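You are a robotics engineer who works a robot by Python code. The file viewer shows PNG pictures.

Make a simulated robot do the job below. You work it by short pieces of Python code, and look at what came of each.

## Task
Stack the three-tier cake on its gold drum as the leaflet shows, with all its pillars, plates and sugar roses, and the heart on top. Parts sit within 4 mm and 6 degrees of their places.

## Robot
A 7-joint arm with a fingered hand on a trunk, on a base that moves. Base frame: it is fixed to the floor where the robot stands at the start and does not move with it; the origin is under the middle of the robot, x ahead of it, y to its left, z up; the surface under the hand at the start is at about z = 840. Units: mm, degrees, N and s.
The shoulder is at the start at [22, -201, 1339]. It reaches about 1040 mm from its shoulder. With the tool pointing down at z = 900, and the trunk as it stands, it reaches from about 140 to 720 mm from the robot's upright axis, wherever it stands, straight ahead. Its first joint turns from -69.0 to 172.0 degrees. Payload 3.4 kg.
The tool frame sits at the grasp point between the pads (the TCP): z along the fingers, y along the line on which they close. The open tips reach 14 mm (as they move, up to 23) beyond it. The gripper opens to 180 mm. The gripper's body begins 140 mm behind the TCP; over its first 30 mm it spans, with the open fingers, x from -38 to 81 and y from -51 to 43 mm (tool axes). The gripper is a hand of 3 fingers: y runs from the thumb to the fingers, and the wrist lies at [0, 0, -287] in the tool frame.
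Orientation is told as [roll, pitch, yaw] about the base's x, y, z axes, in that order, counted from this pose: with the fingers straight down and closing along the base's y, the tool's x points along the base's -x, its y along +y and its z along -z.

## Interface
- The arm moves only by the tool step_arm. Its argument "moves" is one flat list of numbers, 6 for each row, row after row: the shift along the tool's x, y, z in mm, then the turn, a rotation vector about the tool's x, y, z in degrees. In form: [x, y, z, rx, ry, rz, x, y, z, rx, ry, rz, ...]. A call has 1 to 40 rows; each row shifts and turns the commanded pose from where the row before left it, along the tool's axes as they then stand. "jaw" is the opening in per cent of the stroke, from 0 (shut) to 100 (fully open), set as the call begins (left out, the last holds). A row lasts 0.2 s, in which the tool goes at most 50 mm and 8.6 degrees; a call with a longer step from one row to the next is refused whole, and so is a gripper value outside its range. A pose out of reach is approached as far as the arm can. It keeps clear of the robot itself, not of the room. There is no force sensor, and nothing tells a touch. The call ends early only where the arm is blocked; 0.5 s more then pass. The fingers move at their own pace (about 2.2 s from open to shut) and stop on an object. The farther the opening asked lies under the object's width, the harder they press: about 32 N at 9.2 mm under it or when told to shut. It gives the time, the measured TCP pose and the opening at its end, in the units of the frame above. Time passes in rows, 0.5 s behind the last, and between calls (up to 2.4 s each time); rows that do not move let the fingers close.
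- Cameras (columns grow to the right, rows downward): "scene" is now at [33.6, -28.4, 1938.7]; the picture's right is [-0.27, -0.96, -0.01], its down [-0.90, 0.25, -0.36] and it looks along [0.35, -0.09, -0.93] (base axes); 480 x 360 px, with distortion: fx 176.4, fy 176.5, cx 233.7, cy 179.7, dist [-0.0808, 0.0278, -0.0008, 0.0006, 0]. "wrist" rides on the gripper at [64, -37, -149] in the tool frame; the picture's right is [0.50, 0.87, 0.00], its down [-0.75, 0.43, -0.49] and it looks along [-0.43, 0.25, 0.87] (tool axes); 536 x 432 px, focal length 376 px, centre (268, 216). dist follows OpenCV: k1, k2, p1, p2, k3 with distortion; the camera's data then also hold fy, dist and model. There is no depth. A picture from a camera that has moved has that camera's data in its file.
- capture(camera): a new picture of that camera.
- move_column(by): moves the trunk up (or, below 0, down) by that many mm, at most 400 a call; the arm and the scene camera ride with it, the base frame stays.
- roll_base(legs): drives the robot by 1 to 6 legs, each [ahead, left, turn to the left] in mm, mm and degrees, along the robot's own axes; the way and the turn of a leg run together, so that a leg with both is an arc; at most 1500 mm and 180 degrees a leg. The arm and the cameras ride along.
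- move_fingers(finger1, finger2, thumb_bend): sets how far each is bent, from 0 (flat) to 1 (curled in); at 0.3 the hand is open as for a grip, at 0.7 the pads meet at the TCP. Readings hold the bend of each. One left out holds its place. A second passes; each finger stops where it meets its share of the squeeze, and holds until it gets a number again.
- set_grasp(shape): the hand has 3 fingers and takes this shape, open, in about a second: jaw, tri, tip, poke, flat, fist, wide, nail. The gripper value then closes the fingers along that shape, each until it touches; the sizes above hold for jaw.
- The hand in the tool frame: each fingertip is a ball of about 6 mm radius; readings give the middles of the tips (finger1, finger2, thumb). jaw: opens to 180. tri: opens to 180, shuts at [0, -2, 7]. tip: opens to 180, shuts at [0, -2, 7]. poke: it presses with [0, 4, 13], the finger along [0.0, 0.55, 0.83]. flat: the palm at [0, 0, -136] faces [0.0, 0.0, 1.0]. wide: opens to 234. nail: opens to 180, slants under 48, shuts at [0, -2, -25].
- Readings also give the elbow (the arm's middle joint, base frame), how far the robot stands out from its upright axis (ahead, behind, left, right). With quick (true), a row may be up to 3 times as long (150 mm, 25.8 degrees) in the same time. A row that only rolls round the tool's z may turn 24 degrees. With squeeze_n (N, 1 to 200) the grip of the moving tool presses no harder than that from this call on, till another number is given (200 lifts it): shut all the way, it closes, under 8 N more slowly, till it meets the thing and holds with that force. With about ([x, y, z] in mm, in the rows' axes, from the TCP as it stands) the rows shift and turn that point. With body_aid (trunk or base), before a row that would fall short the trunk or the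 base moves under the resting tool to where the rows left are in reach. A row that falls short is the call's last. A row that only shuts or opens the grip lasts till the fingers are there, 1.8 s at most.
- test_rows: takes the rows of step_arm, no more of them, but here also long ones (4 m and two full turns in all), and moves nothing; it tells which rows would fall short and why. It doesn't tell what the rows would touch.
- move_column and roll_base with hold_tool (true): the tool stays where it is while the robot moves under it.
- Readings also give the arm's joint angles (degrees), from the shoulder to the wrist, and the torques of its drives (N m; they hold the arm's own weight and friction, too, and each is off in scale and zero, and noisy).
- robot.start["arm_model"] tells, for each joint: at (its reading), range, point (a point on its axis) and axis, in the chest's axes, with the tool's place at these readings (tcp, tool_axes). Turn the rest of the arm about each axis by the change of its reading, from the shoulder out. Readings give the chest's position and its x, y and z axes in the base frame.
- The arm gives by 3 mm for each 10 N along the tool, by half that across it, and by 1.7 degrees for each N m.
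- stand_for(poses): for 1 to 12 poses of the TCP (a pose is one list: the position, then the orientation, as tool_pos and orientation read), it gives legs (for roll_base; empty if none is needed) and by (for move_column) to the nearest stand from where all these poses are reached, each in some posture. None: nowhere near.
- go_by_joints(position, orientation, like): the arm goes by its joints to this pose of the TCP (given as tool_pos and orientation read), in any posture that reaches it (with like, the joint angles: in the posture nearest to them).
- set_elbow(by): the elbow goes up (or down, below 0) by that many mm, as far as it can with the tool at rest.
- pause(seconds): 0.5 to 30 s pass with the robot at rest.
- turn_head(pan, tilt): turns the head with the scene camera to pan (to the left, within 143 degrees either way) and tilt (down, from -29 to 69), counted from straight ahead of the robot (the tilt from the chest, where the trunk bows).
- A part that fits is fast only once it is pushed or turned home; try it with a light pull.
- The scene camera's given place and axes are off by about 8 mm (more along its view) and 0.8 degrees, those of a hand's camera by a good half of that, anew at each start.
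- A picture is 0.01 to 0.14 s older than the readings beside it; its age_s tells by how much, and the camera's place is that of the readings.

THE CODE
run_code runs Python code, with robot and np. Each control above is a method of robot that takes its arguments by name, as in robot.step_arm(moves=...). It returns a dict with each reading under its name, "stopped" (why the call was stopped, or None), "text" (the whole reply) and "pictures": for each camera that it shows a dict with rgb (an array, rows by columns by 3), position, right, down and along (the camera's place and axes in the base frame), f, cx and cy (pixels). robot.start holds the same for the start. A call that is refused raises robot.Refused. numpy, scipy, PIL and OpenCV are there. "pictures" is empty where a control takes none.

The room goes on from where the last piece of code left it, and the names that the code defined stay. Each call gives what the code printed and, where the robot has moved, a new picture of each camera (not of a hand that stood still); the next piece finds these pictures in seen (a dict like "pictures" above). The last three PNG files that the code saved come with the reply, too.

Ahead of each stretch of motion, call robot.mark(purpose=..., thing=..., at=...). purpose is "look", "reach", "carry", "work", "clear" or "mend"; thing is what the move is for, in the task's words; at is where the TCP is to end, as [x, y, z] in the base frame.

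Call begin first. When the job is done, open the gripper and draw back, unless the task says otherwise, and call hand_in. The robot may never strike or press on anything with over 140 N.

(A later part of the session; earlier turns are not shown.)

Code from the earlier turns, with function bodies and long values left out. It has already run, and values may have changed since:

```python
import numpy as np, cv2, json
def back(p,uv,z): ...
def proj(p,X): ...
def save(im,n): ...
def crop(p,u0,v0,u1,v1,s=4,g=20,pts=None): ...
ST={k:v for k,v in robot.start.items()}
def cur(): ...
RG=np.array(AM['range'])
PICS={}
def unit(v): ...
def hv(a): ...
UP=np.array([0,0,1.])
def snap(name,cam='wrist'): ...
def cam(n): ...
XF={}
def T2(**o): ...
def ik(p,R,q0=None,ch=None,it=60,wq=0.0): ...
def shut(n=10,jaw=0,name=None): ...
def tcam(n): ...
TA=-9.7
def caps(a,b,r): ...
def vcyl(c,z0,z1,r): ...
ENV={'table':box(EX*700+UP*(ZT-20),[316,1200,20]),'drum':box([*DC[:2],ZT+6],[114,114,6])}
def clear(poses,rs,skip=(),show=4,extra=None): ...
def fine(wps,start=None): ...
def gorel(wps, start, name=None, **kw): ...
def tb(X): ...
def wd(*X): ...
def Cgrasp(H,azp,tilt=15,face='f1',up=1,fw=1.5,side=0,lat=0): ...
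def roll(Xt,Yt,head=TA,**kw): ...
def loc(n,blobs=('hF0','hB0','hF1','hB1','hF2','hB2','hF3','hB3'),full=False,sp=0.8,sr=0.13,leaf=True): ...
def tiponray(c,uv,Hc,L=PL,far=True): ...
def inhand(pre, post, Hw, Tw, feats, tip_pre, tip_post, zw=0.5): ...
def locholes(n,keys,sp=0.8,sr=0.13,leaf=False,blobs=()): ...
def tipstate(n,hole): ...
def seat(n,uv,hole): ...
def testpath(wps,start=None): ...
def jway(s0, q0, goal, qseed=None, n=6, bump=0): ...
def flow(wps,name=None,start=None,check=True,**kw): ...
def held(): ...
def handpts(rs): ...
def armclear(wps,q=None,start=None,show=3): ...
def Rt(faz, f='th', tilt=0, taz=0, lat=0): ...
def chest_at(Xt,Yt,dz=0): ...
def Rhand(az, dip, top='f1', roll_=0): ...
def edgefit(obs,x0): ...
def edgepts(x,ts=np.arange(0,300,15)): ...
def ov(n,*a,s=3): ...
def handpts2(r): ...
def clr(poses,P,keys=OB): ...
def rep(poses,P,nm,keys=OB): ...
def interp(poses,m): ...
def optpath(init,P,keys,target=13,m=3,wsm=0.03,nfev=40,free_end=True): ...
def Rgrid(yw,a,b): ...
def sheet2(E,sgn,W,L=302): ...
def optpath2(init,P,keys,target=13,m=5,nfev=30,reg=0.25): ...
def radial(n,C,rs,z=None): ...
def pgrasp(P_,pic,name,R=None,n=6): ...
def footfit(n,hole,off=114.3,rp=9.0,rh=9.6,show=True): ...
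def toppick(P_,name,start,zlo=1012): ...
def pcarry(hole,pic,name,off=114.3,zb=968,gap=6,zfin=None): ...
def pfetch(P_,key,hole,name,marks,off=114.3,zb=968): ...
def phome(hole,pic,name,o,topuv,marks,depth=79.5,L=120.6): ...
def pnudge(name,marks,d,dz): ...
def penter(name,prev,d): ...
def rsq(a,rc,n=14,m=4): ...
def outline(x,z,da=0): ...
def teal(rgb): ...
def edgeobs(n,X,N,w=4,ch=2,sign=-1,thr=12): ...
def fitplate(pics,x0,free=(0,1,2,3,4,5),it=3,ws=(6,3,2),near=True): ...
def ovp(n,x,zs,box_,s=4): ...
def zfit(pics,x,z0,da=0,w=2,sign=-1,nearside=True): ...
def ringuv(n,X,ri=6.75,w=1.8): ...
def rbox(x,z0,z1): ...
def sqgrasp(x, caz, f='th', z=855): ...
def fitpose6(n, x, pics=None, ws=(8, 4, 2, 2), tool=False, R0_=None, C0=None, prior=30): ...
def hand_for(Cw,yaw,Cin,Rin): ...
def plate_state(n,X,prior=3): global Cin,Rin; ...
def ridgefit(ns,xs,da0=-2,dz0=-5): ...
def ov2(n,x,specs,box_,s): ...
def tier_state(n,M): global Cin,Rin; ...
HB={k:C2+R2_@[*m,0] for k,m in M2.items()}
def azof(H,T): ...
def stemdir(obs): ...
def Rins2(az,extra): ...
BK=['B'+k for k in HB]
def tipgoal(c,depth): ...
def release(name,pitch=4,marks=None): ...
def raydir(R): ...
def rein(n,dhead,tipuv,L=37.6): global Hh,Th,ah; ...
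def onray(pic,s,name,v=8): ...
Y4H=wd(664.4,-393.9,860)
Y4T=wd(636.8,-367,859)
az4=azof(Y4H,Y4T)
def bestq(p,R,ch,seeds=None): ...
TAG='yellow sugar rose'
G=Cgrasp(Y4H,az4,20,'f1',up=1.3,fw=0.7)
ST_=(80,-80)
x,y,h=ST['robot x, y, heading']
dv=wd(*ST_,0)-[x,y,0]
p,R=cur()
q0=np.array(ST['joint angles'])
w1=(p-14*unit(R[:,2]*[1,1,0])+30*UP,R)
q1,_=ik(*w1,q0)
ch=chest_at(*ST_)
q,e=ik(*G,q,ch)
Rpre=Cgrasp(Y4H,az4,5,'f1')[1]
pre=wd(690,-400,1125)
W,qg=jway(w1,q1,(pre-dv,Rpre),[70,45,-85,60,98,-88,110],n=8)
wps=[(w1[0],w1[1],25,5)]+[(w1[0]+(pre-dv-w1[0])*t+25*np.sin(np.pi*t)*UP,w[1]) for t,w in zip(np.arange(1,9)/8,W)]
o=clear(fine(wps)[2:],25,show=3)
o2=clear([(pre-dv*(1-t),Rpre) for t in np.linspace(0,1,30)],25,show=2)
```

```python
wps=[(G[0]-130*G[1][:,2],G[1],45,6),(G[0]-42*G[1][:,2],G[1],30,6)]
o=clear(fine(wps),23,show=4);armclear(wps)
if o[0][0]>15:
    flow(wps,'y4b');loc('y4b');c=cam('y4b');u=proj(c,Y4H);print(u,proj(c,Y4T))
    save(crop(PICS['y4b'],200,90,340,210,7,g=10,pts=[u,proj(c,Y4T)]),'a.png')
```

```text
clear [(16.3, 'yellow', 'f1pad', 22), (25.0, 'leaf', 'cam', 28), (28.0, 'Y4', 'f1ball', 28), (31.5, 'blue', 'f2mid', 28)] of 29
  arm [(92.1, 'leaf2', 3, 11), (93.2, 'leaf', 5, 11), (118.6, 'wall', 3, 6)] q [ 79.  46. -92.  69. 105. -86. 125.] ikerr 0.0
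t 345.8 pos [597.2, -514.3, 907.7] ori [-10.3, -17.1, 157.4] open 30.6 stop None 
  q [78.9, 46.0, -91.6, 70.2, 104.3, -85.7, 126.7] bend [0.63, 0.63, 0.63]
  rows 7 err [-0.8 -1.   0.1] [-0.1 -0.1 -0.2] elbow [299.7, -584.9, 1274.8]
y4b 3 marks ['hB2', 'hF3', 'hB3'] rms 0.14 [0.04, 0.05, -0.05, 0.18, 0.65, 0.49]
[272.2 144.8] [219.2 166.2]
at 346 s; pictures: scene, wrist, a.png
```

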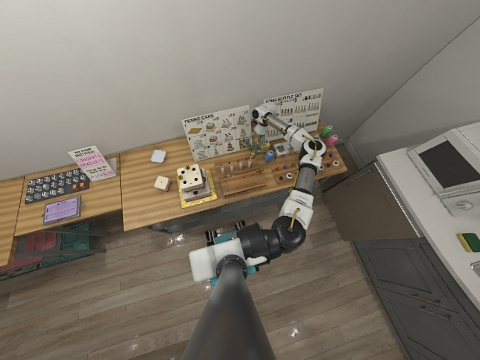

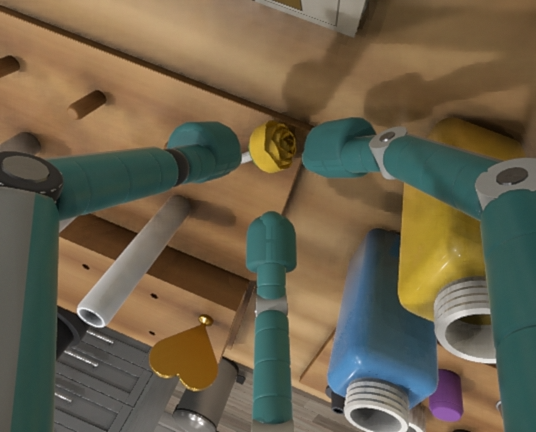

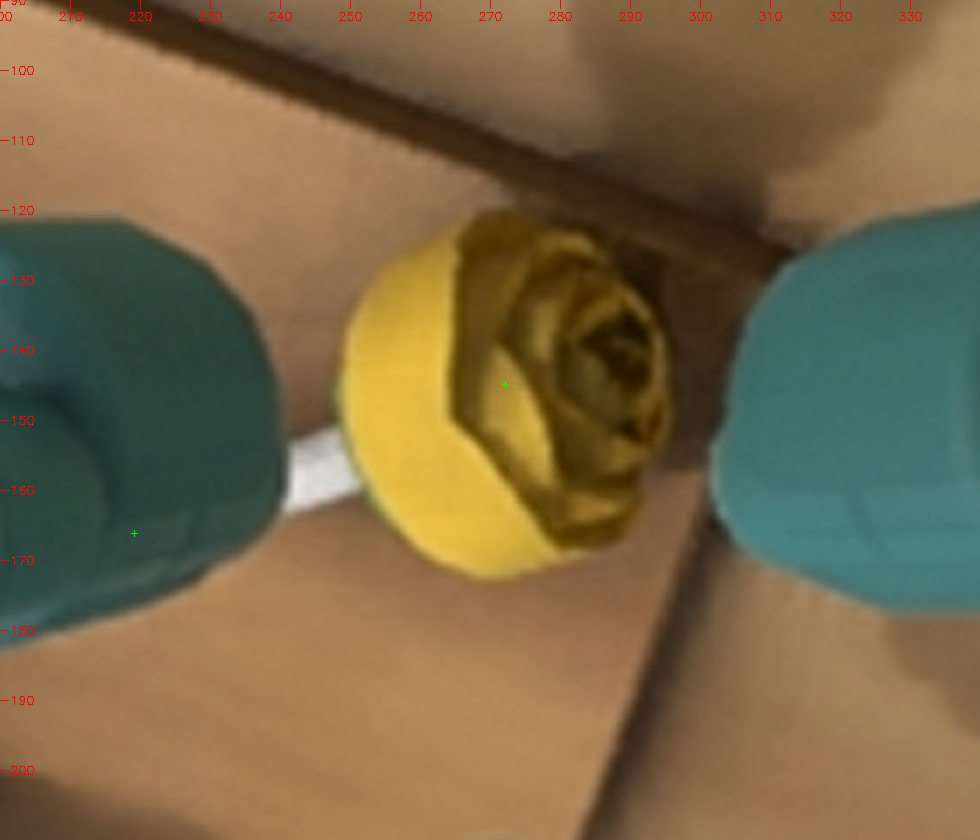

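```python
Hn=back(c,(272.3,146.2),860.2);Y4T=Y4T+(Hn-Y4H);Y4H=Hn;print(tb(Y4H))
G=Cgrasp(Y4H,az4,20,'f1',up=1.1,fw=0.7)
gorel([(G[0]-14*G[1][:,2],G[1],14,3),(G[0],G[1],7,3)],'y4b','y4c');loc('y4c');c=cam('y4c');u=proj(c,Y4H);print(u,proj(c,Y4T),c['tp']-G[0])
save(crop(PICS['y4c'],180,110,340,250,6,g=10,pts=[u,proj(c,Y4T)]),'a.png')
```

```text
[ 663.7 -394.2  860.2]
t 347.5 pos [587.7, -501.4, 869.4] ori [-10.3, -17.1, 157.4] open 30.6 stop None 
  q [75.4, 45.7, -91.8, 71.4, 102.7, -82.0, 127.5] bend [0.63, 0.63, 0.63]
  err [-1.2  0.5  1.2] [-0.1 -0.1 -0.2]
y4c 2 marks ['hF3', 'hB3'] rms 0.19 [-0.0, 0.02, -0.07, 0.41, 0.73, -0.06]
[277.  176.3] [213.  198.4] [-0.8  1.2  1.2]
at 348 s; pictures: scene, wrist, a.png
```

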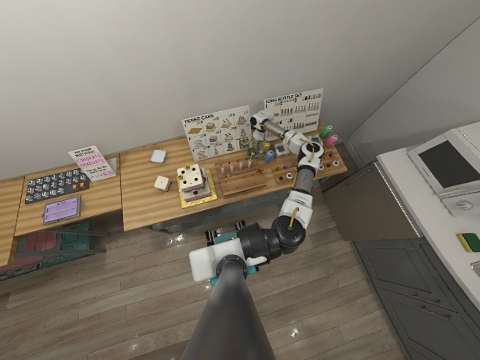

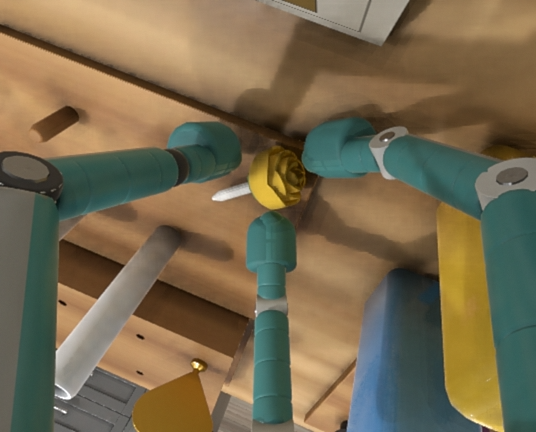

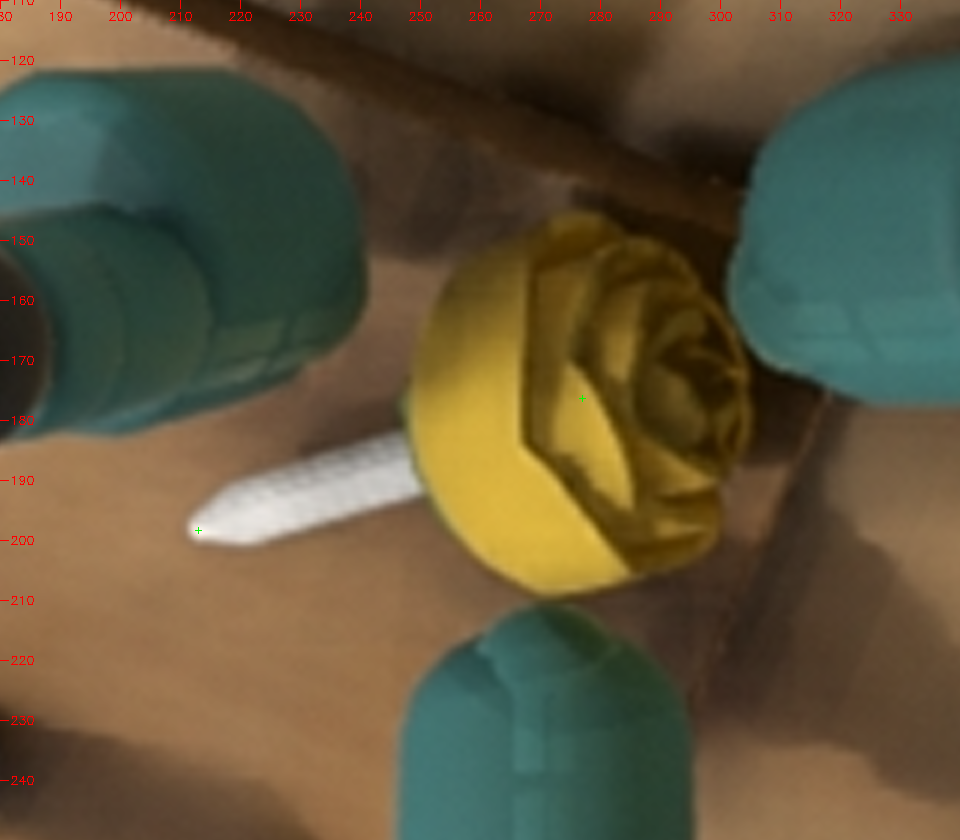

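```python
gorel([(G[0],G[1],3,3)],'y4c','y4d');shut(6,0,'y4e');loc('y4d')
save(np.hstack([crop(PICS[n],195,120,325,240,6,g=10) for n in('y4d','y4e')]),'a.png')
```

```text
t 348.2 pos [588.9, -502.6, 868.0] ori [-10.4, -17.4, 158.0] open 30.7 stop None 
  q [75.3, 45.3, -91.8, 70.5, 102.7, -82.2, 126.5] bend [0.64, 0.63, 0.63]
  err [ 0.  -0.7 -0.2] [0.1 0.1 0.4]
t 349.3 pos [589.1, -502.7, 867.7] ori [-10.4, -17.3, 158.0] open 21.3 stop None 
  q [75.2, 45.3, -91.8, 70.5, 102.7, -82.2, 126.5] bend [0.65, 0.66, 0.65]
  tips [[15.1, 8.6, 7.1], [-13.7, 8.1, 6.5], [-0.8, -16.8, 7.1]]
y4d 2 marks ['hF3', 'hB3'] rms 0.10 [-0.02, -0.01, -0.07, 0.48, 0.68, -0.37]
at 349 s; pictures: scene, wrist, a.png
```

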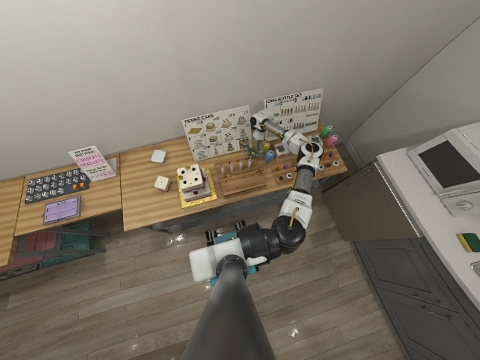

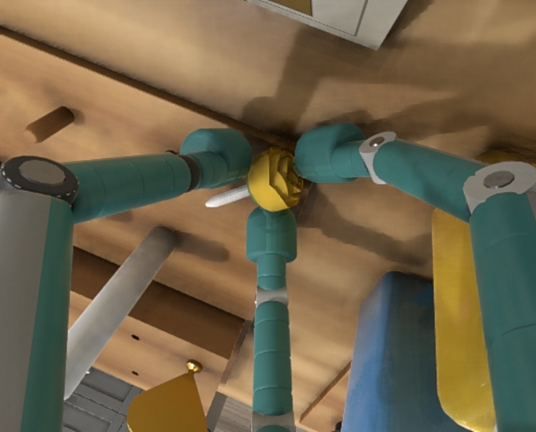

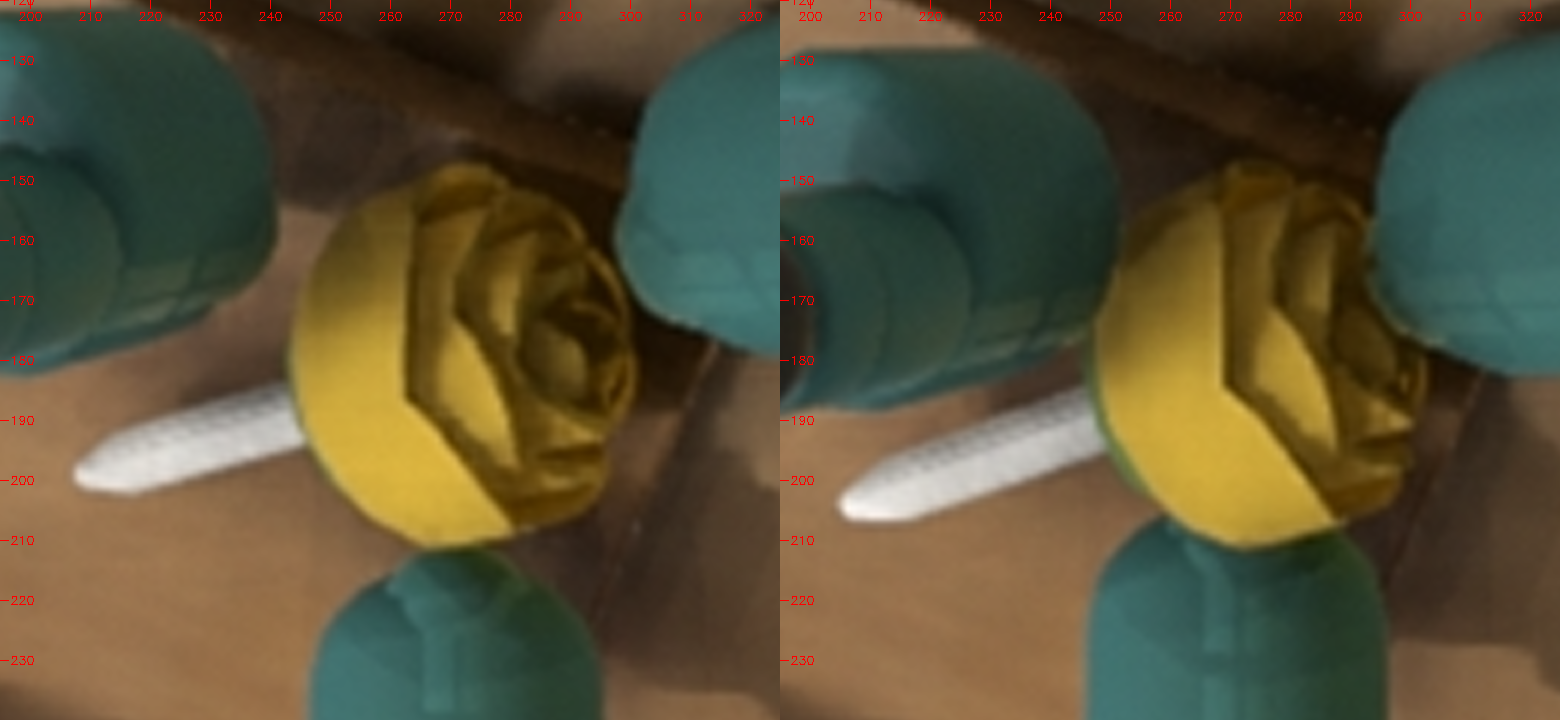

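```python
c=cam('y4d');Hn=back(c,(272.2,179.2),860.2);print(tb(Hn))
X,e=T2(y4d=(207.7,199.3),y4a=(249.5,108.7));print(tb(X),e,np.linalg.norm(X-Hn))
feats=[((262.7,186),(269,184),1),((280.7,208),(287.5,207),1),((263.8,154),(268.7,152),1),((271,172.3),(278,170.7),0.9),((281,198),(287.3,196.5),0.9)]
H1,T1,a1=inhand('y4d','y4e',Hn,Y4T,feats,(207.7,199.3),(205,204.7))
ct=tcam('y4e');Hh=H1
for L in (36.8,37.6,38.3):
    T=tiponray(ct,(205,204.7),H1,L);print(L,T,np.degrees(np.arccos(unit(T-H1)[2])))
Th=tiponray(ct,(205,204.7),Hh,38);ah=unit(Th-Hh);ENV.pop('Y4',None);ENV.pop('Y4p',None);hole=HB['F']
q0=np.array(ST['joint angles'])
for az in (90,100,110,120):
    for ex in (4,8,12):
        R=Rins2(az,ex);p=hole-11*UP-R@Th;o=clear([(p,R)],17,show=0);q,e=ik(p,R,[68,46,-82,110,128,-45,0]);print(az,ex,o[:2],q.round(),round(e,1))
```

```text
[ 664.  -393.8  860.2]
[ 639.1 -367.4  861.7] 0.4 36.31426888840804
before [0.5 0.1 7.7] [-30.1 -18.5  21.9] (triangulated [-30.6 -17.5  21.9] ) after [1.5 1.1 7.1] [-30.1 -19.   15.8] turn [ 4.6 -7.2  1.1] angle to z 77.0 res 1.12
36.8 [-28.5 -19.3  12.8] 81.04067406643325
37.6 [-29.3 -19.1  14.2] 79.04777468918066
38.3 [-30.  -19.   15.4] 77.4677510040811
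90 4 [(4.9, 'tierM', 'f2pad', 0), (38.5, 'yL', 'f2ball', 0)] [ 66.  56. -87. 131. 118. -19.   6.] 0.1
90 8 [(5.8, 'tierM', 'thpad', 0), (36.9, 'yL', 'f2ball', 0)] [ 74.  55. -94. 133. 107. -17.  18.] 0.0
90 12 [(6.4, 'tierM', 'thpad', 0), (35.2, 'yL', 'f2ball', 0)] [  80.   54. -101.  135.   96.  -16.   31.] 0.0
100 4 [(4.0, 'tierM', 'thpad', 0), (35.0, 'yB', 'f2mid', 0)] [ 62.  51. -77. 121. 131. -36.  -8.] 0.0
100 8 [(4.9, 'tierM', 'thpad', 0), (34.1, 'yL', 'f2pad', 0)] [ 67.  51. -81. 123. 126. -35.  -1.] 0.1
100 12 [(5.7, 'tierM', 'thpad', 0), (32.5, 'yL', 'f2pad', 0)] [ 72.  51. -85. 125. 120. -34.   6.] 0.0
110 4 [(2.7, 'tierM', 'thpad', 0), (27.0, 'yB', 'f2mid', 0)] [ 63.  46. -74. 111. 137. -51. -15.] 0.1
110 8 [(4.0, 'tierM', 'thpad', 0), (26.9, 'yB', 'f2mid', 0)] [ 66.  46. -76. 114. 134. -49. -10.] 0.1
110 12 [(5.1, 'tierM', 'thpad', 0), (27.0, 'yB', 'f2mid', 0)] [ 70.  46. -79. 116. 129. -48.  -5.] 0.0
120 4 [(1.9, 'tierM', 'thmid', 0), (16.6, 'yB', 'f2mid', 0)] [ 64.  39. -72. 101. 140. -64. -20.] 0.0
120 8 [(3.7, 'tierM', 'thpad', 0), (17.0, 'yB', 'f2mid', 0)] [ 67.  40. -74. 104. 137. -63. -17.] 0.0
120 12 [(4.8, 'tierM', 'thpad', 0), (17.8, 'yB', 'f2mid', 0)] [ 69.  40. -76. 106. 134. -61. -13.] 0.0
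at 349 s; pictures: none, as the robot has not moved
```

```python
Th=tiponray(ct,(205,204.7),Hh,37.3);ah=unit(Th-Hh)
Rg=Rins2(100,6);goal=(hole-28*raydir(Rg)-Rg@Th,Rg);print(tb(goal[0]),tb(raydir(Rg)))
p,R=cur();q0=np.array(ST['joint angles'])
w1=(p+40*UP+wd(-3,3,0),R);q1,_=ik(*w1,q0)
W,qg=jway(w1,q1,goal,[67,51,-81,123,126,-35,-1],n=6)
for w in W: print(tb(w[0]),tb(w[1][:,2]).round(2))
pos=[wd(655,-375,975),wd(630,-325,1040),wd(590,-250,1085),wd(550,-160,1112),wd(510,-60,1120),goal[0]]
wps=[(w1[0],w1[1],16,5)]+[(a,w[1],45,7.5) for a,w in zip(pos,W)];wps[-1]=(goal[0],goal[1],28,7)
o=clear(fine(wps)[3:],17,extra=held(),show=6);armclear(wps);testpath(wps)
```

```text
[ 484.8    6.4 1103.4] [ 0.2  0.8 -0.6]
  goal q [ 64.  55. -75. 124. 133. -38.  -7.] err 0.0
[ 654.5 -307.1  910.6] [-0.2  0.4 -0.9]
[ 636.  -224.6  928.8] [-0.2  0.6 -0.8]
[ 608.1 -149.7  960.3] [-0.2  0.7 -0.7]
[ 572.4  -85.2 1002.1] [-0.2  0.8 -0.6]
[ 530.7  -33.  1050.9] [-0.2  0.9 -0.4]
[ 484.8    6.4 1103.4] [-0.2  0.9 -0.3]
  clear [(13.7, 'tierM', 'held', 74), (14.6, 'yellow', 'f1prox', 0), (27.0, 'rackbase', 'held', 0), (28.2, 'leaf', 'cam', 0), (33.6, 'table', 'held', 0), (35.2, 'S3', 'held', 10)] of 75
  arm [(86.7, 'leaf', 5, 0), (87.2, 'leaf2', 3, 0), (101.6, 'yellow', 5, 0)] q [ 53.  54. -63. 125. 125. -43.  -1.] ikerr 0.1
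['every row is in reach', 'fingertips at the last pose, as now bent (base frame): [[479.0, -63.0, 1116.0], [495.0, -70.0, 1093.0], [466.0, -71.0, 1091.0]]']
at 349 s; pictures: scene, wrist
```

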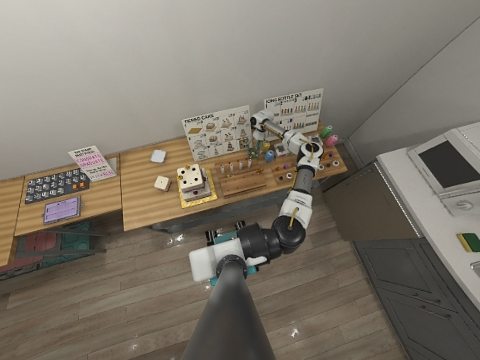

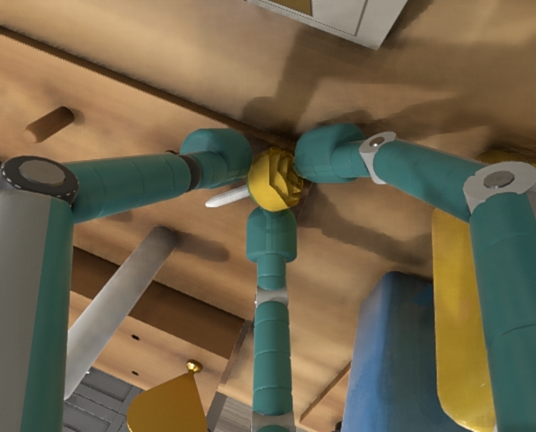

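```python
robot.mark(purpose='carry',thing=TAG,at=(hole-10*UP-Rg@Th).round(1).tolist())
flow(wps,'y4f');locholes('y4f',[k for k in BK if k not in('BB','BL')],leaf=True);c=tipstate('y4f',hole)
save(np.hstack([crop(PICS[n],180,130,320,240,5,g=10,pts=pp) for n,pp in(('y4e',None),('y4f',[proj(c,hole),proj(tcam('y4f'),Th)]))]),'a.png');print(proj(c,hole),proj(tcam('y4f'),Th))
```

```text
t 356.1 pos [480.8, -74.7, 1100.2] ori [62.6, 53.4, -22.3] open 21.7 stop None 
  q [53.2, 52.8, -63.8, 125.0, 123.5, -41.6, 0.1] bend [0.65, 0.65, 0.65]
  rows 26 err [ 1.9  0.6 -3.2] [ 0.3  0.2 -0.1] elbow [218.0, -606.7, 1197.6]
y4f 4 marks ['BR', 'BF', 'BFR', 'BBR'] rms 0.13 [0.01, -0.03, -0.01, 0.29, 0.66, 2.16]
tip rel hole: along view -20.63 across -1.04 up 15.24 axis [-0.003, -0.099, -0.995]
[203.3 202.9] [205.  204.7]
at 356 s; pictures: scene, wrist, a.png
```

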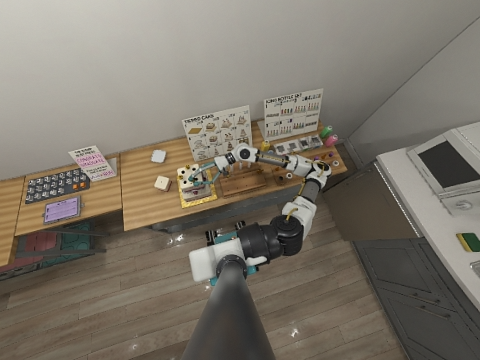

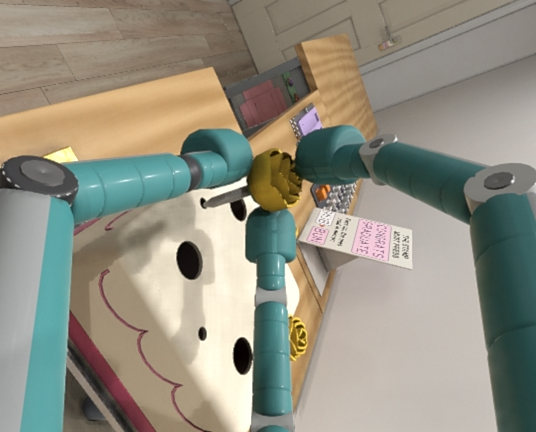

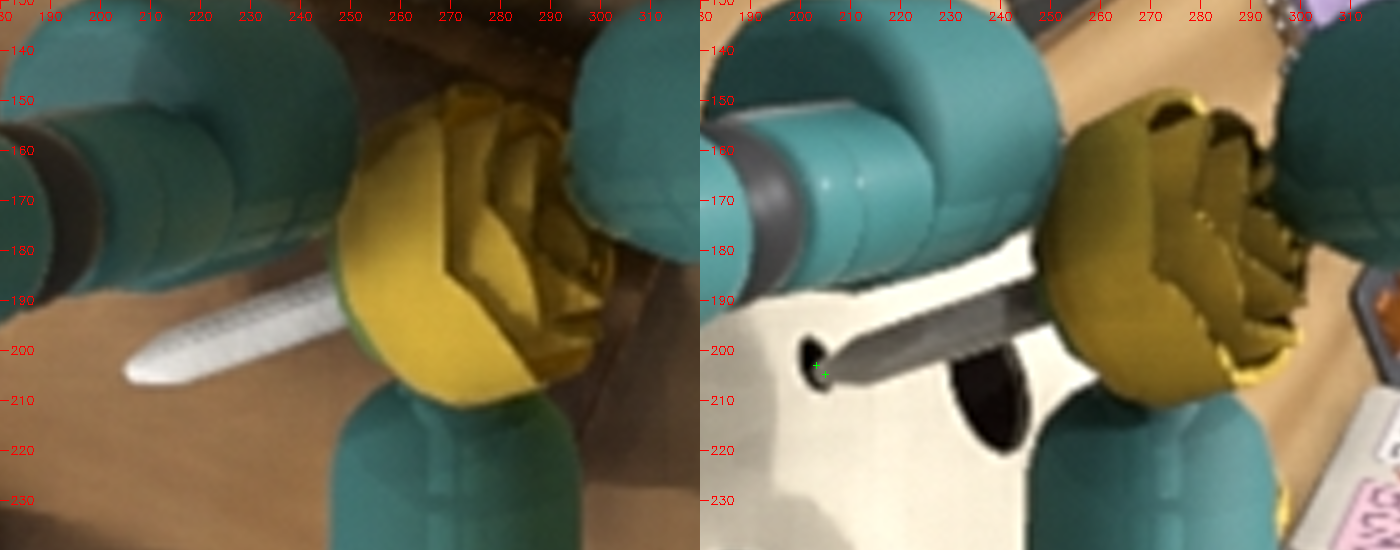

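```python
rein('y4f',np.array([0.3,0.2]),(203.2,204.6),37.2)
BK0=BK;BK=[k for k in BK0 if k not in('BB','BL')]
onray('y4f',-5.5,'y4g')
```

```text
head [1.5 1.3 7. ] tip [-28.5 -20.1  12. ] angle 82.3
t 357.2 pos [486.5, -59.3, 1089.7] ori [62.7, 53.3, -22.4] open 21.7 stop None 
  q [52.9, 50.1, -65.3, 123.7, 121.0, -40.5, 0.7] bend [0.65, 0.65, 0.65]
  err [-1.3 -2.1 -0.2] [ 0.  -0.1 -0.2]
y4g 3 marks ['BR', 'BFR', 'BBR'] rms 0.09 [0.0, -0.02, 0.03, 0.43, 1.0, 0.92]
tip rel hole: along view -5.77 across 0.23 up 3.90 axis [-0.034, -0.143, -0.989]
[203.7 205. ] [203.2 204.6]
at 357 s; pictures: scene, wrist, a.png
```

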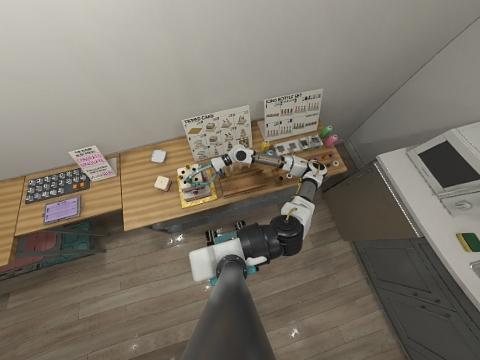

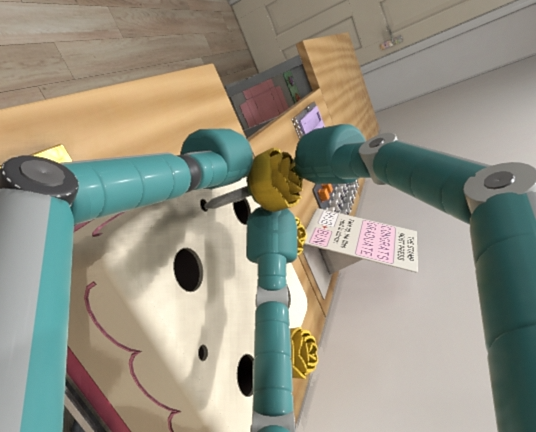

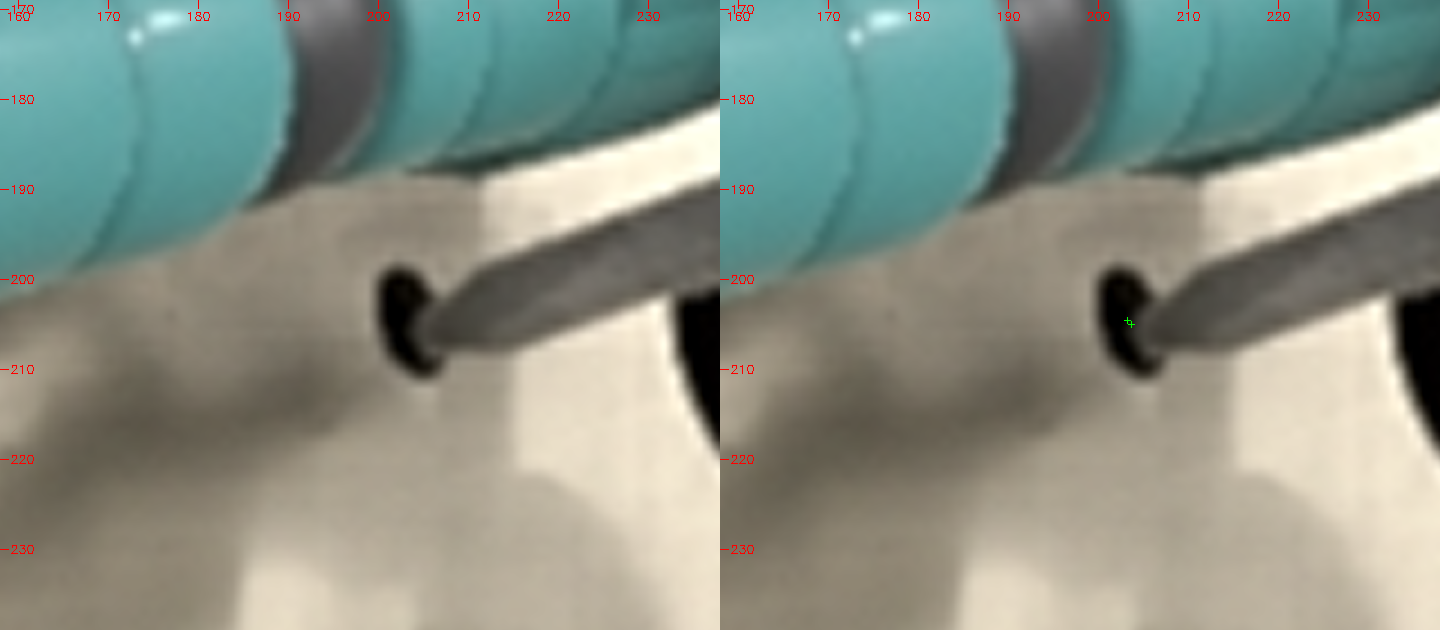

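```python
rein('y4g',np.array([0.2,0.8]),(204.2,205.7),37.2)
c=cam('y4g');R=c['tR'];g1=hole+1.5*raydir(R)-R@Th;g2=g1-3*UP
gorel([(g1,R,2.5,3),(g1,R),(g2,R,2,3)],'y4g','y4h');locholes('y4h',[k for k in BK if k!='BF'],leaf=True);c=tipstate('y4h',hole);u=proj(c,hole);print(u,proj(tcam('y4h'),Th))
save(np.hstack([crop(PICS[n],185,140,305,230,6,g=10,pts=pp) for n,pp in(('y4g',None),('y4h',[proj(tcam('y4h'),Th)]))]),'a.png')
```

```text
head [1.3 1.5 6.9] tip [-28.9 -19.4  12.3] angle 81.6
t 359.0 pos [489.5, -54.1, 1081.7] ori [62.6, 53.3, -22.6] open 22.1 stop None 
  q [52.5, 49.0, -66.0, 122.8, 120.0, -40.2, 0.6] bend [0.65, 0.65, 0.65]
  err [ 0.3 -1.8 -1.2] [-0.1  0.  -0.2]
y4h 2 marks ['BR', 'BFR'] rms 0.10 [-0.0, -0.01, 0.02, 0.06, 1.6, 0.98]
tip rel hole: along view 1.18 across -0.37 up -4.14 axis [-0.021, -0.131, -0.991]
[209.6 203.2] [204.2 205.7]
at 359 s; pictures: scene, wrist, a.png
```

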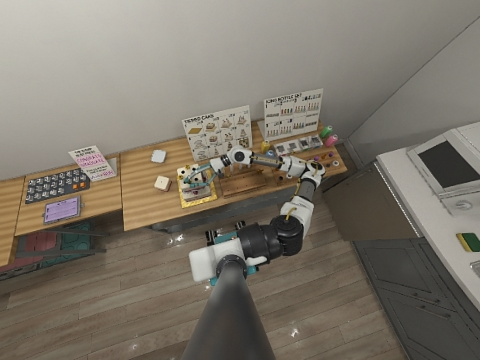

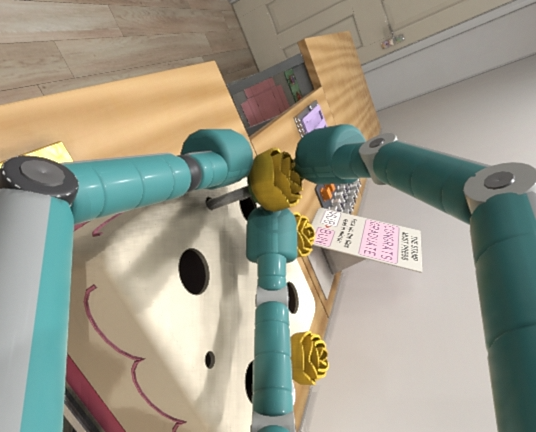

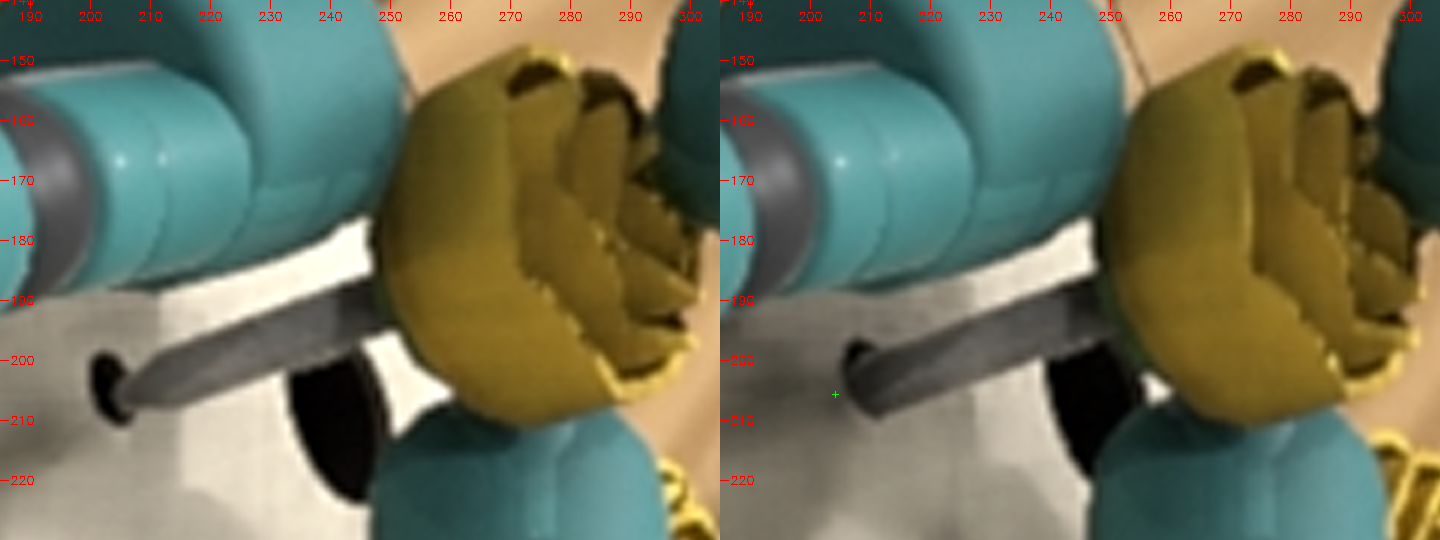

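```python
c=cam('y4h');R=c['tR'];Hc=c['tp']+R@Hh;print(Hc-hole)
Hw=hole+(37.2-10.5)*UP+0.2*(Hc-hole)*[1,1,0];g=Hw-R@Hh;print(g-c['tp']);clear([(g,R)],17)
gorel([(c['tp']+(g-c['tp'])*[0.6,0.6,0.25],R,2,3),(g,R,2.5,3)],'y4h','y4i');locholes('y4i',[k for k in BK if k!='BF'],leaf=True);c=tipstate('y4i',hole);print(c['tp']+c['tR']@Hh-hole)
save(crop(PICS['y4i'],185,140,305,230,6,g=10,pts=[proj(c,hole)]),'b.png')
```

```text
[ 1.6  5.8 32.7]
[-1.3 -4.6 -6. ]
  clear [(3.5, 'tierM', 'thpad', 0), (35.5, 'yB', 'f2mid', 0), (36.8, 'yL', 'f2pad', 0), (70.0, 'plateK', 'thmid', 0)] of 1
t 360.1 pos [488.3, -55.9, 1075.6] ori [62.7, 53.4, -22.3] open 22.1 stop None 
  q [51.6, 49.3, -65.6, 122.5, 120.5, -40.5, -0.7] bend [0.65, 0.65, 0.65]
  err [ 0.   1.2 -1. ] [0.1 0.1 0.2]
y4i 3 marks ['BBL', 'BR', 'BFR'] rms 0.16 [0.01, -0.02, -0.05, 0.03, 0.69, 1.21]
tip rel hole: along view -1.76 across -0.32 up -10.00 axis [-0.022, -0.13, -0.991]
[ 0.4  3.1 26.9]
at 360 s; pictures: scene, wrist, b.png
```

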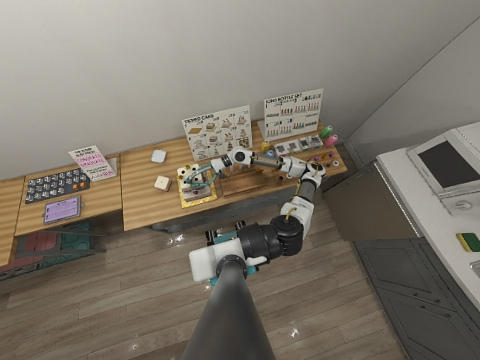

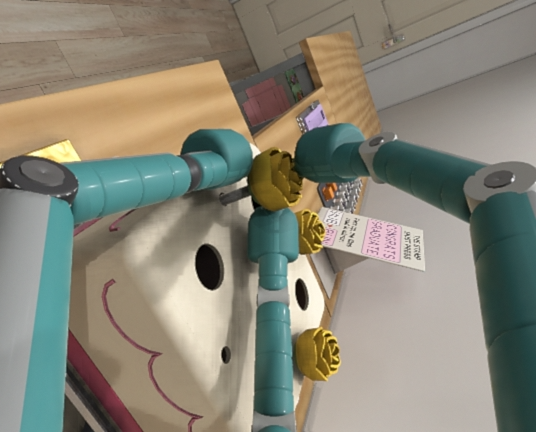

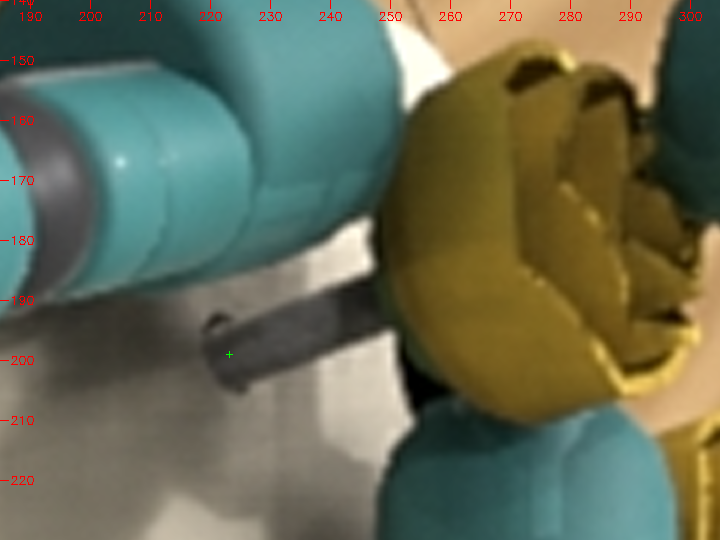

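```python
release('y4j',4,[k for k in BK if k!='BF'])
```

```text
t 361.9 pos [488.3, -72.1, 1083.8] ori [56.5, 51.5, -27.3] open 37.0 stop None 
  q [55.2, 51.3, -66.5, 124.5, 117.7, -42.3, 4.5] bend [0.62, 0.62, 0.62]
  err [-0.1 -1.2 -0.8] [-0.2 -0.1 -0.1]
y4j 3 marks ['BBL', 'BR', 'BFR'] rms 0.15 [0.0, -0.01, -0.03, 0.16, 0.8, 1.03]
at 362 s; pictures: scene, wrist, a.png
```

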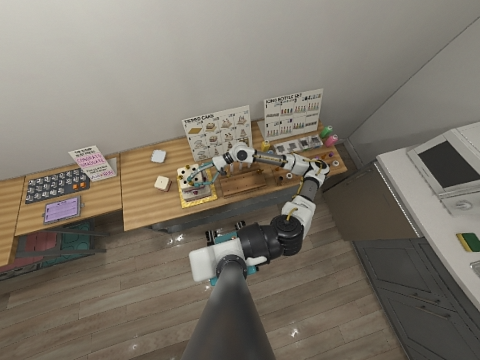

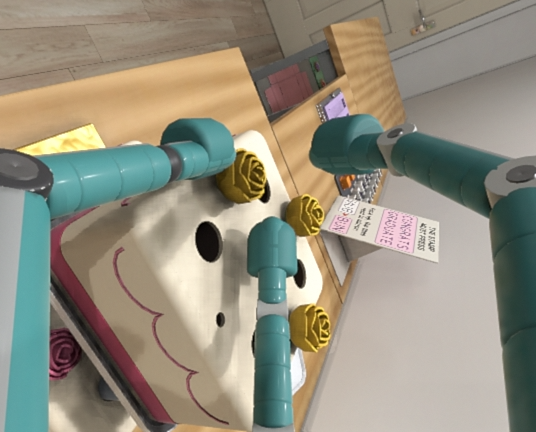

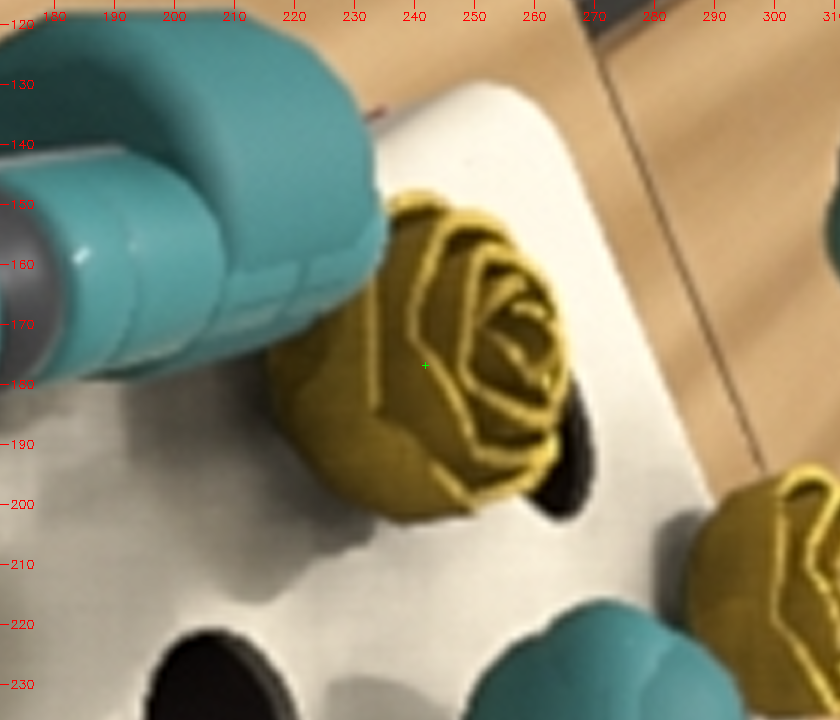

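```python
seat('y4j',np.array([240.7,175.5]),hole);ENV['yF']=caps(HB['F']+10.5*UP,HB['F']+10.5*UP,13.5)
Y3H=wd(547.6,-188,860.3);Y3T=wd(544,-227,860)
L=[]
for n,p in PICS.items():
    if 'tp' not in p or p['rgb'].shape[0]!=432: continue
    c=cam(n);d=(Y3H-c['position'])@c['along']
    if d<50: continue
    u=proj(c,Y3H)
    if 10<u[0]<526 and 10<u[1]<422:
        g=p['rgb'][int(u[1])-3:int(u[1])+4,int(u[0])-3:int(u[0])+4].reshape(-1,3).mean(0)
        if g[0]>g[2]*1.9 and g[1]>0.68*g[0]: L.append((round(d),n,u.round()))
L.sort(key=lambda x:x[0]);print([(a,b) for a,b,_ in L])
ims=[]
for d,n,u in L[:12]:
    r=int(60*376/d*1.1);c=cam(n)
    im=crop(PICS[n],u[0]-r,u[1]-r,u[0]+r,u[1]+r,180/r,g=0,pts=[proj(c,Y3H),proj(c,Y3T)])
    im=cv2.resize(im,(360,360));cv2.putText(im,n,(5,15),0,0.5,(255,0,0),1);ims.append(im)
while len(ims)%4: ims.append(np.zeros_like(ims[0]))
save(np.vstack([np.hstack(ims[i:i+4]) for i in range(0,len(ims),4)]),'a.png')
```

```text
head centre over the top 10.1, off axis px [0.5 1.5]
[(166, 'q2c'), (167, 'q2b'), (170, 'q2h'), (170, 'q2i'), (198, 'y2b'), (198, 'y2c'), (198, 'q2g'), (215, 'q2d'), (225, 'q2e'), (225, 'q2f'), (241, 'y2a'), (242, 'q2a'), (274, 't1h'), (276, 't1f'), (276, 't1g'), (292, 'q2k'), (301, 'k1h'), (303, 'q2j'), (308, 'k1g'), (314, 'k1f'), (317, 'l3h'), (322, 'k1e'), (323, 'y1a'), (335, 'r1'), (335, 'm2e'), (336, 'm2f'), (340, 'l2g'), (341, 'k1i'), (348, 'm2d'), (350, 'l2e'), (353, 'l3i'), (354, 'l2d'), (357, 'q2_0'), (358, 't1i'), (378, 'l1i'), (378, 'l3g'), (387, 'l3e'), (394, 'l3d'), (399, 'm2g'), (413, 'l1e'), (413, 'l1f'), (415, 'l1d'), (417, 'd1'), (581, 'w0')]
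at 362 s; pictures: a.png
```

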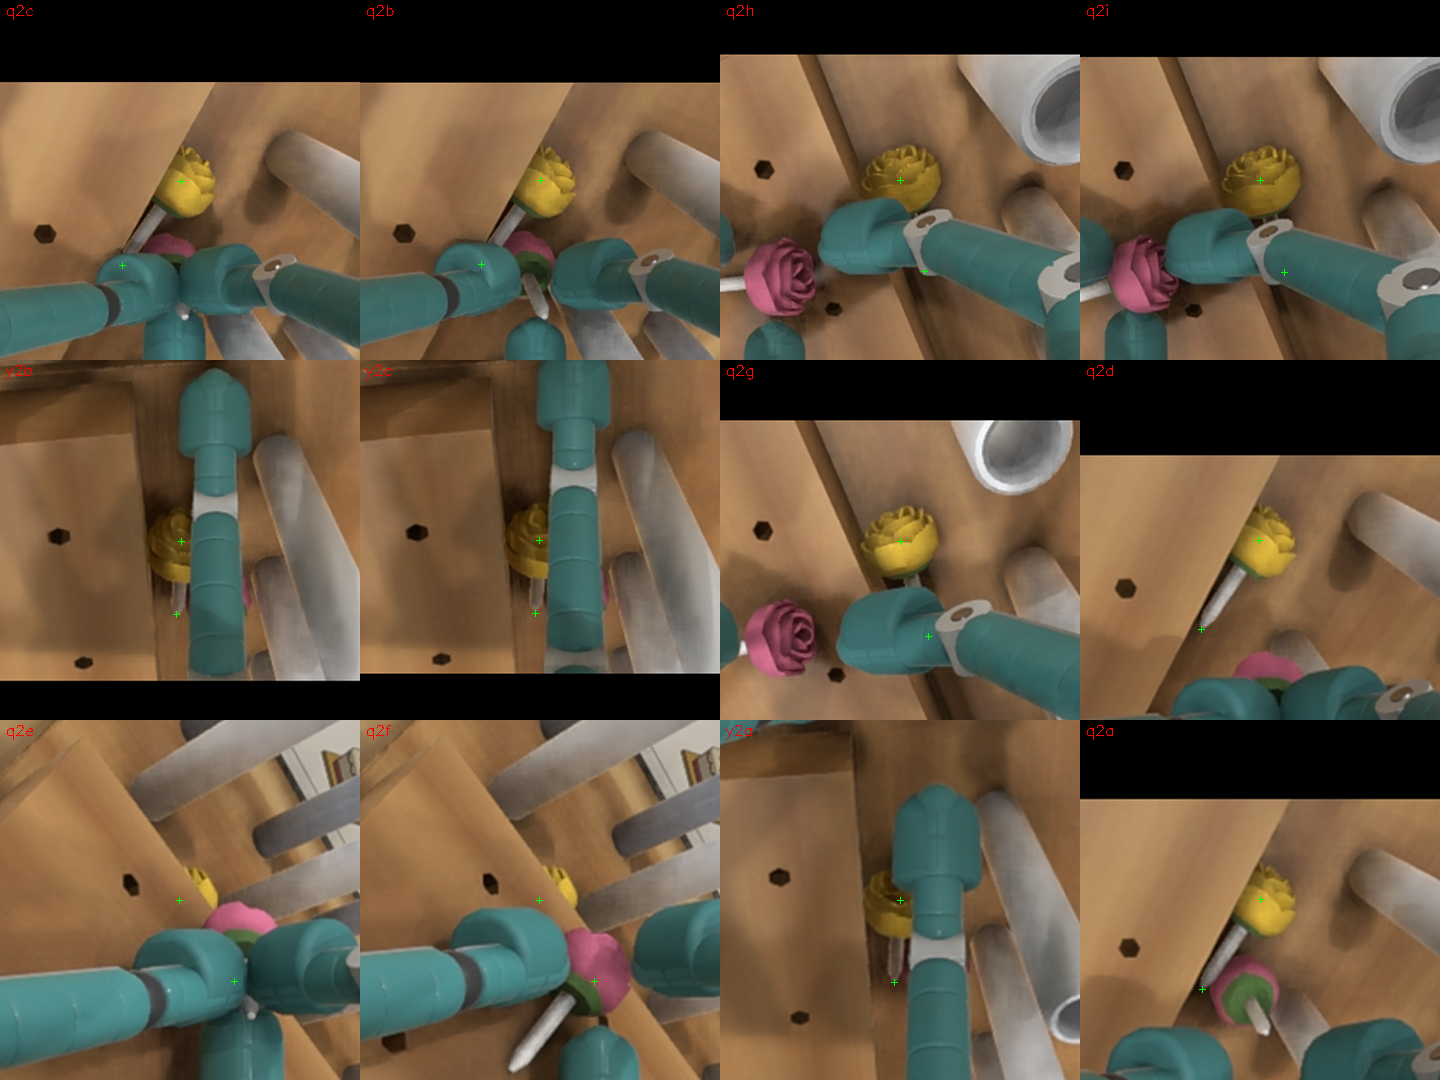

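```python
import time
OB=['block','S0','S1','S2','tier1','plateK','tierM','rR','pFR','pBR']
def cl2(poses,r,keys=OB):
    P,nm=handpts(r) if not isinstance(r,tuple) else r
    X=np.vstack([p+P[:,:3]@R.T for p,R in poses]);rad=np.tile(P[:,3],len(poses));b=(1e9,)
    for k in keys:
        d=ENV[k](X)-rad;i=d.argmin()
        if d[i]<b[0]: b=(round(float(d[i]),1),k,nm[i%len(P)])
    return b
print(np.round(ENV['S0'](np.array([wd(584.7,-160.7,900)])),1))
for k in('S0','S1','S2','S3'): ENV[k]=vcyl(XF[k]*[1,1,0],9,840,947.4) if False else ENV[k]
HP=handpts(20.5);t0=time.time();res={}
for X in (556,560,564,568,572,578):
    for Yv in (-200,-188,-176):
        best=(-99,)
        for azs in range(-150,-59,10):
            H=wd(X,Yv,860.3);T=H+38*hv(azs+TA)
            if min(ENV[k](np.array([T,(T+H)/2]))[i] for k in('block','S1','S0') for i in(0,1))<3: continue
            for face in('f1',):
                for t in (12,20):
                    for l in (-20,-10,0,10,20):
                        p,R=Cgrasp(H,azs+TA,t,face,up=1.3,fw=0.7,lat=l)
                        b=cl2([(p,R),(p-20*R[:,2],R)],HP,['block','S0','S1','S2'])
                        if b[0]>best[0]: best=(b[0],b[1],b[2],azs,t,l)
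        print(X,Yv,best)
print(time.time()-t0)
```

```text
[-7.6]
556 -200 (-1.7, 'block', 'thpad', -70, 12, -20)
556 -188 (-1.7, 'block', 'thpad', -70, 12, -20)
556 -176 (-3.4, 'block', 'thpad', -80, 12, -20)
560 -200 (1.4, 'S1', 'f2pad', -70, 20, -20)
560 -188 (1.8, 'block', 'thpad', -70, 20, -20)
560 -176 (-0.6, 'block', 'thpad', -80, 12, -20)
564 -200 (2.0, 'S1', 'f2pad', -70, 20, -20)
564 -188 (3.3, 'block', 'thpad', -80, 20, -20)
564 -176 (2.8, 'block', 'thpad', -80, 12, -20)
568 -200 (-1.4, 'S1', 'f2pad', -80, 20, -10)
568 -188 (2.6, 'block', 'thpad', -80, 20, -10)
568 -176 (4.3, 'S0', 'f1ball', -80, 12, -20)
572 -200 (-5.9, 'block', 'thdip', -90, 20, 10)
572 -188 (-5.0, 'block', 'thmid', -150, 20, 20)
572 -176 (0.1, 'S0', 'f2ball', -60, 12, -20)
578 -200 (-8.9, 'S0', 'f1pad', -110, 12, -20)
578 -188 (2.9, 'S0', 'f1pad', -60, 20, -10)
578 -176 (3.4, 'S0', 'f1ball', -60, 12, -10)
1.0309603214263916
at 362 s; pictures: none, as the robot has not moved
```

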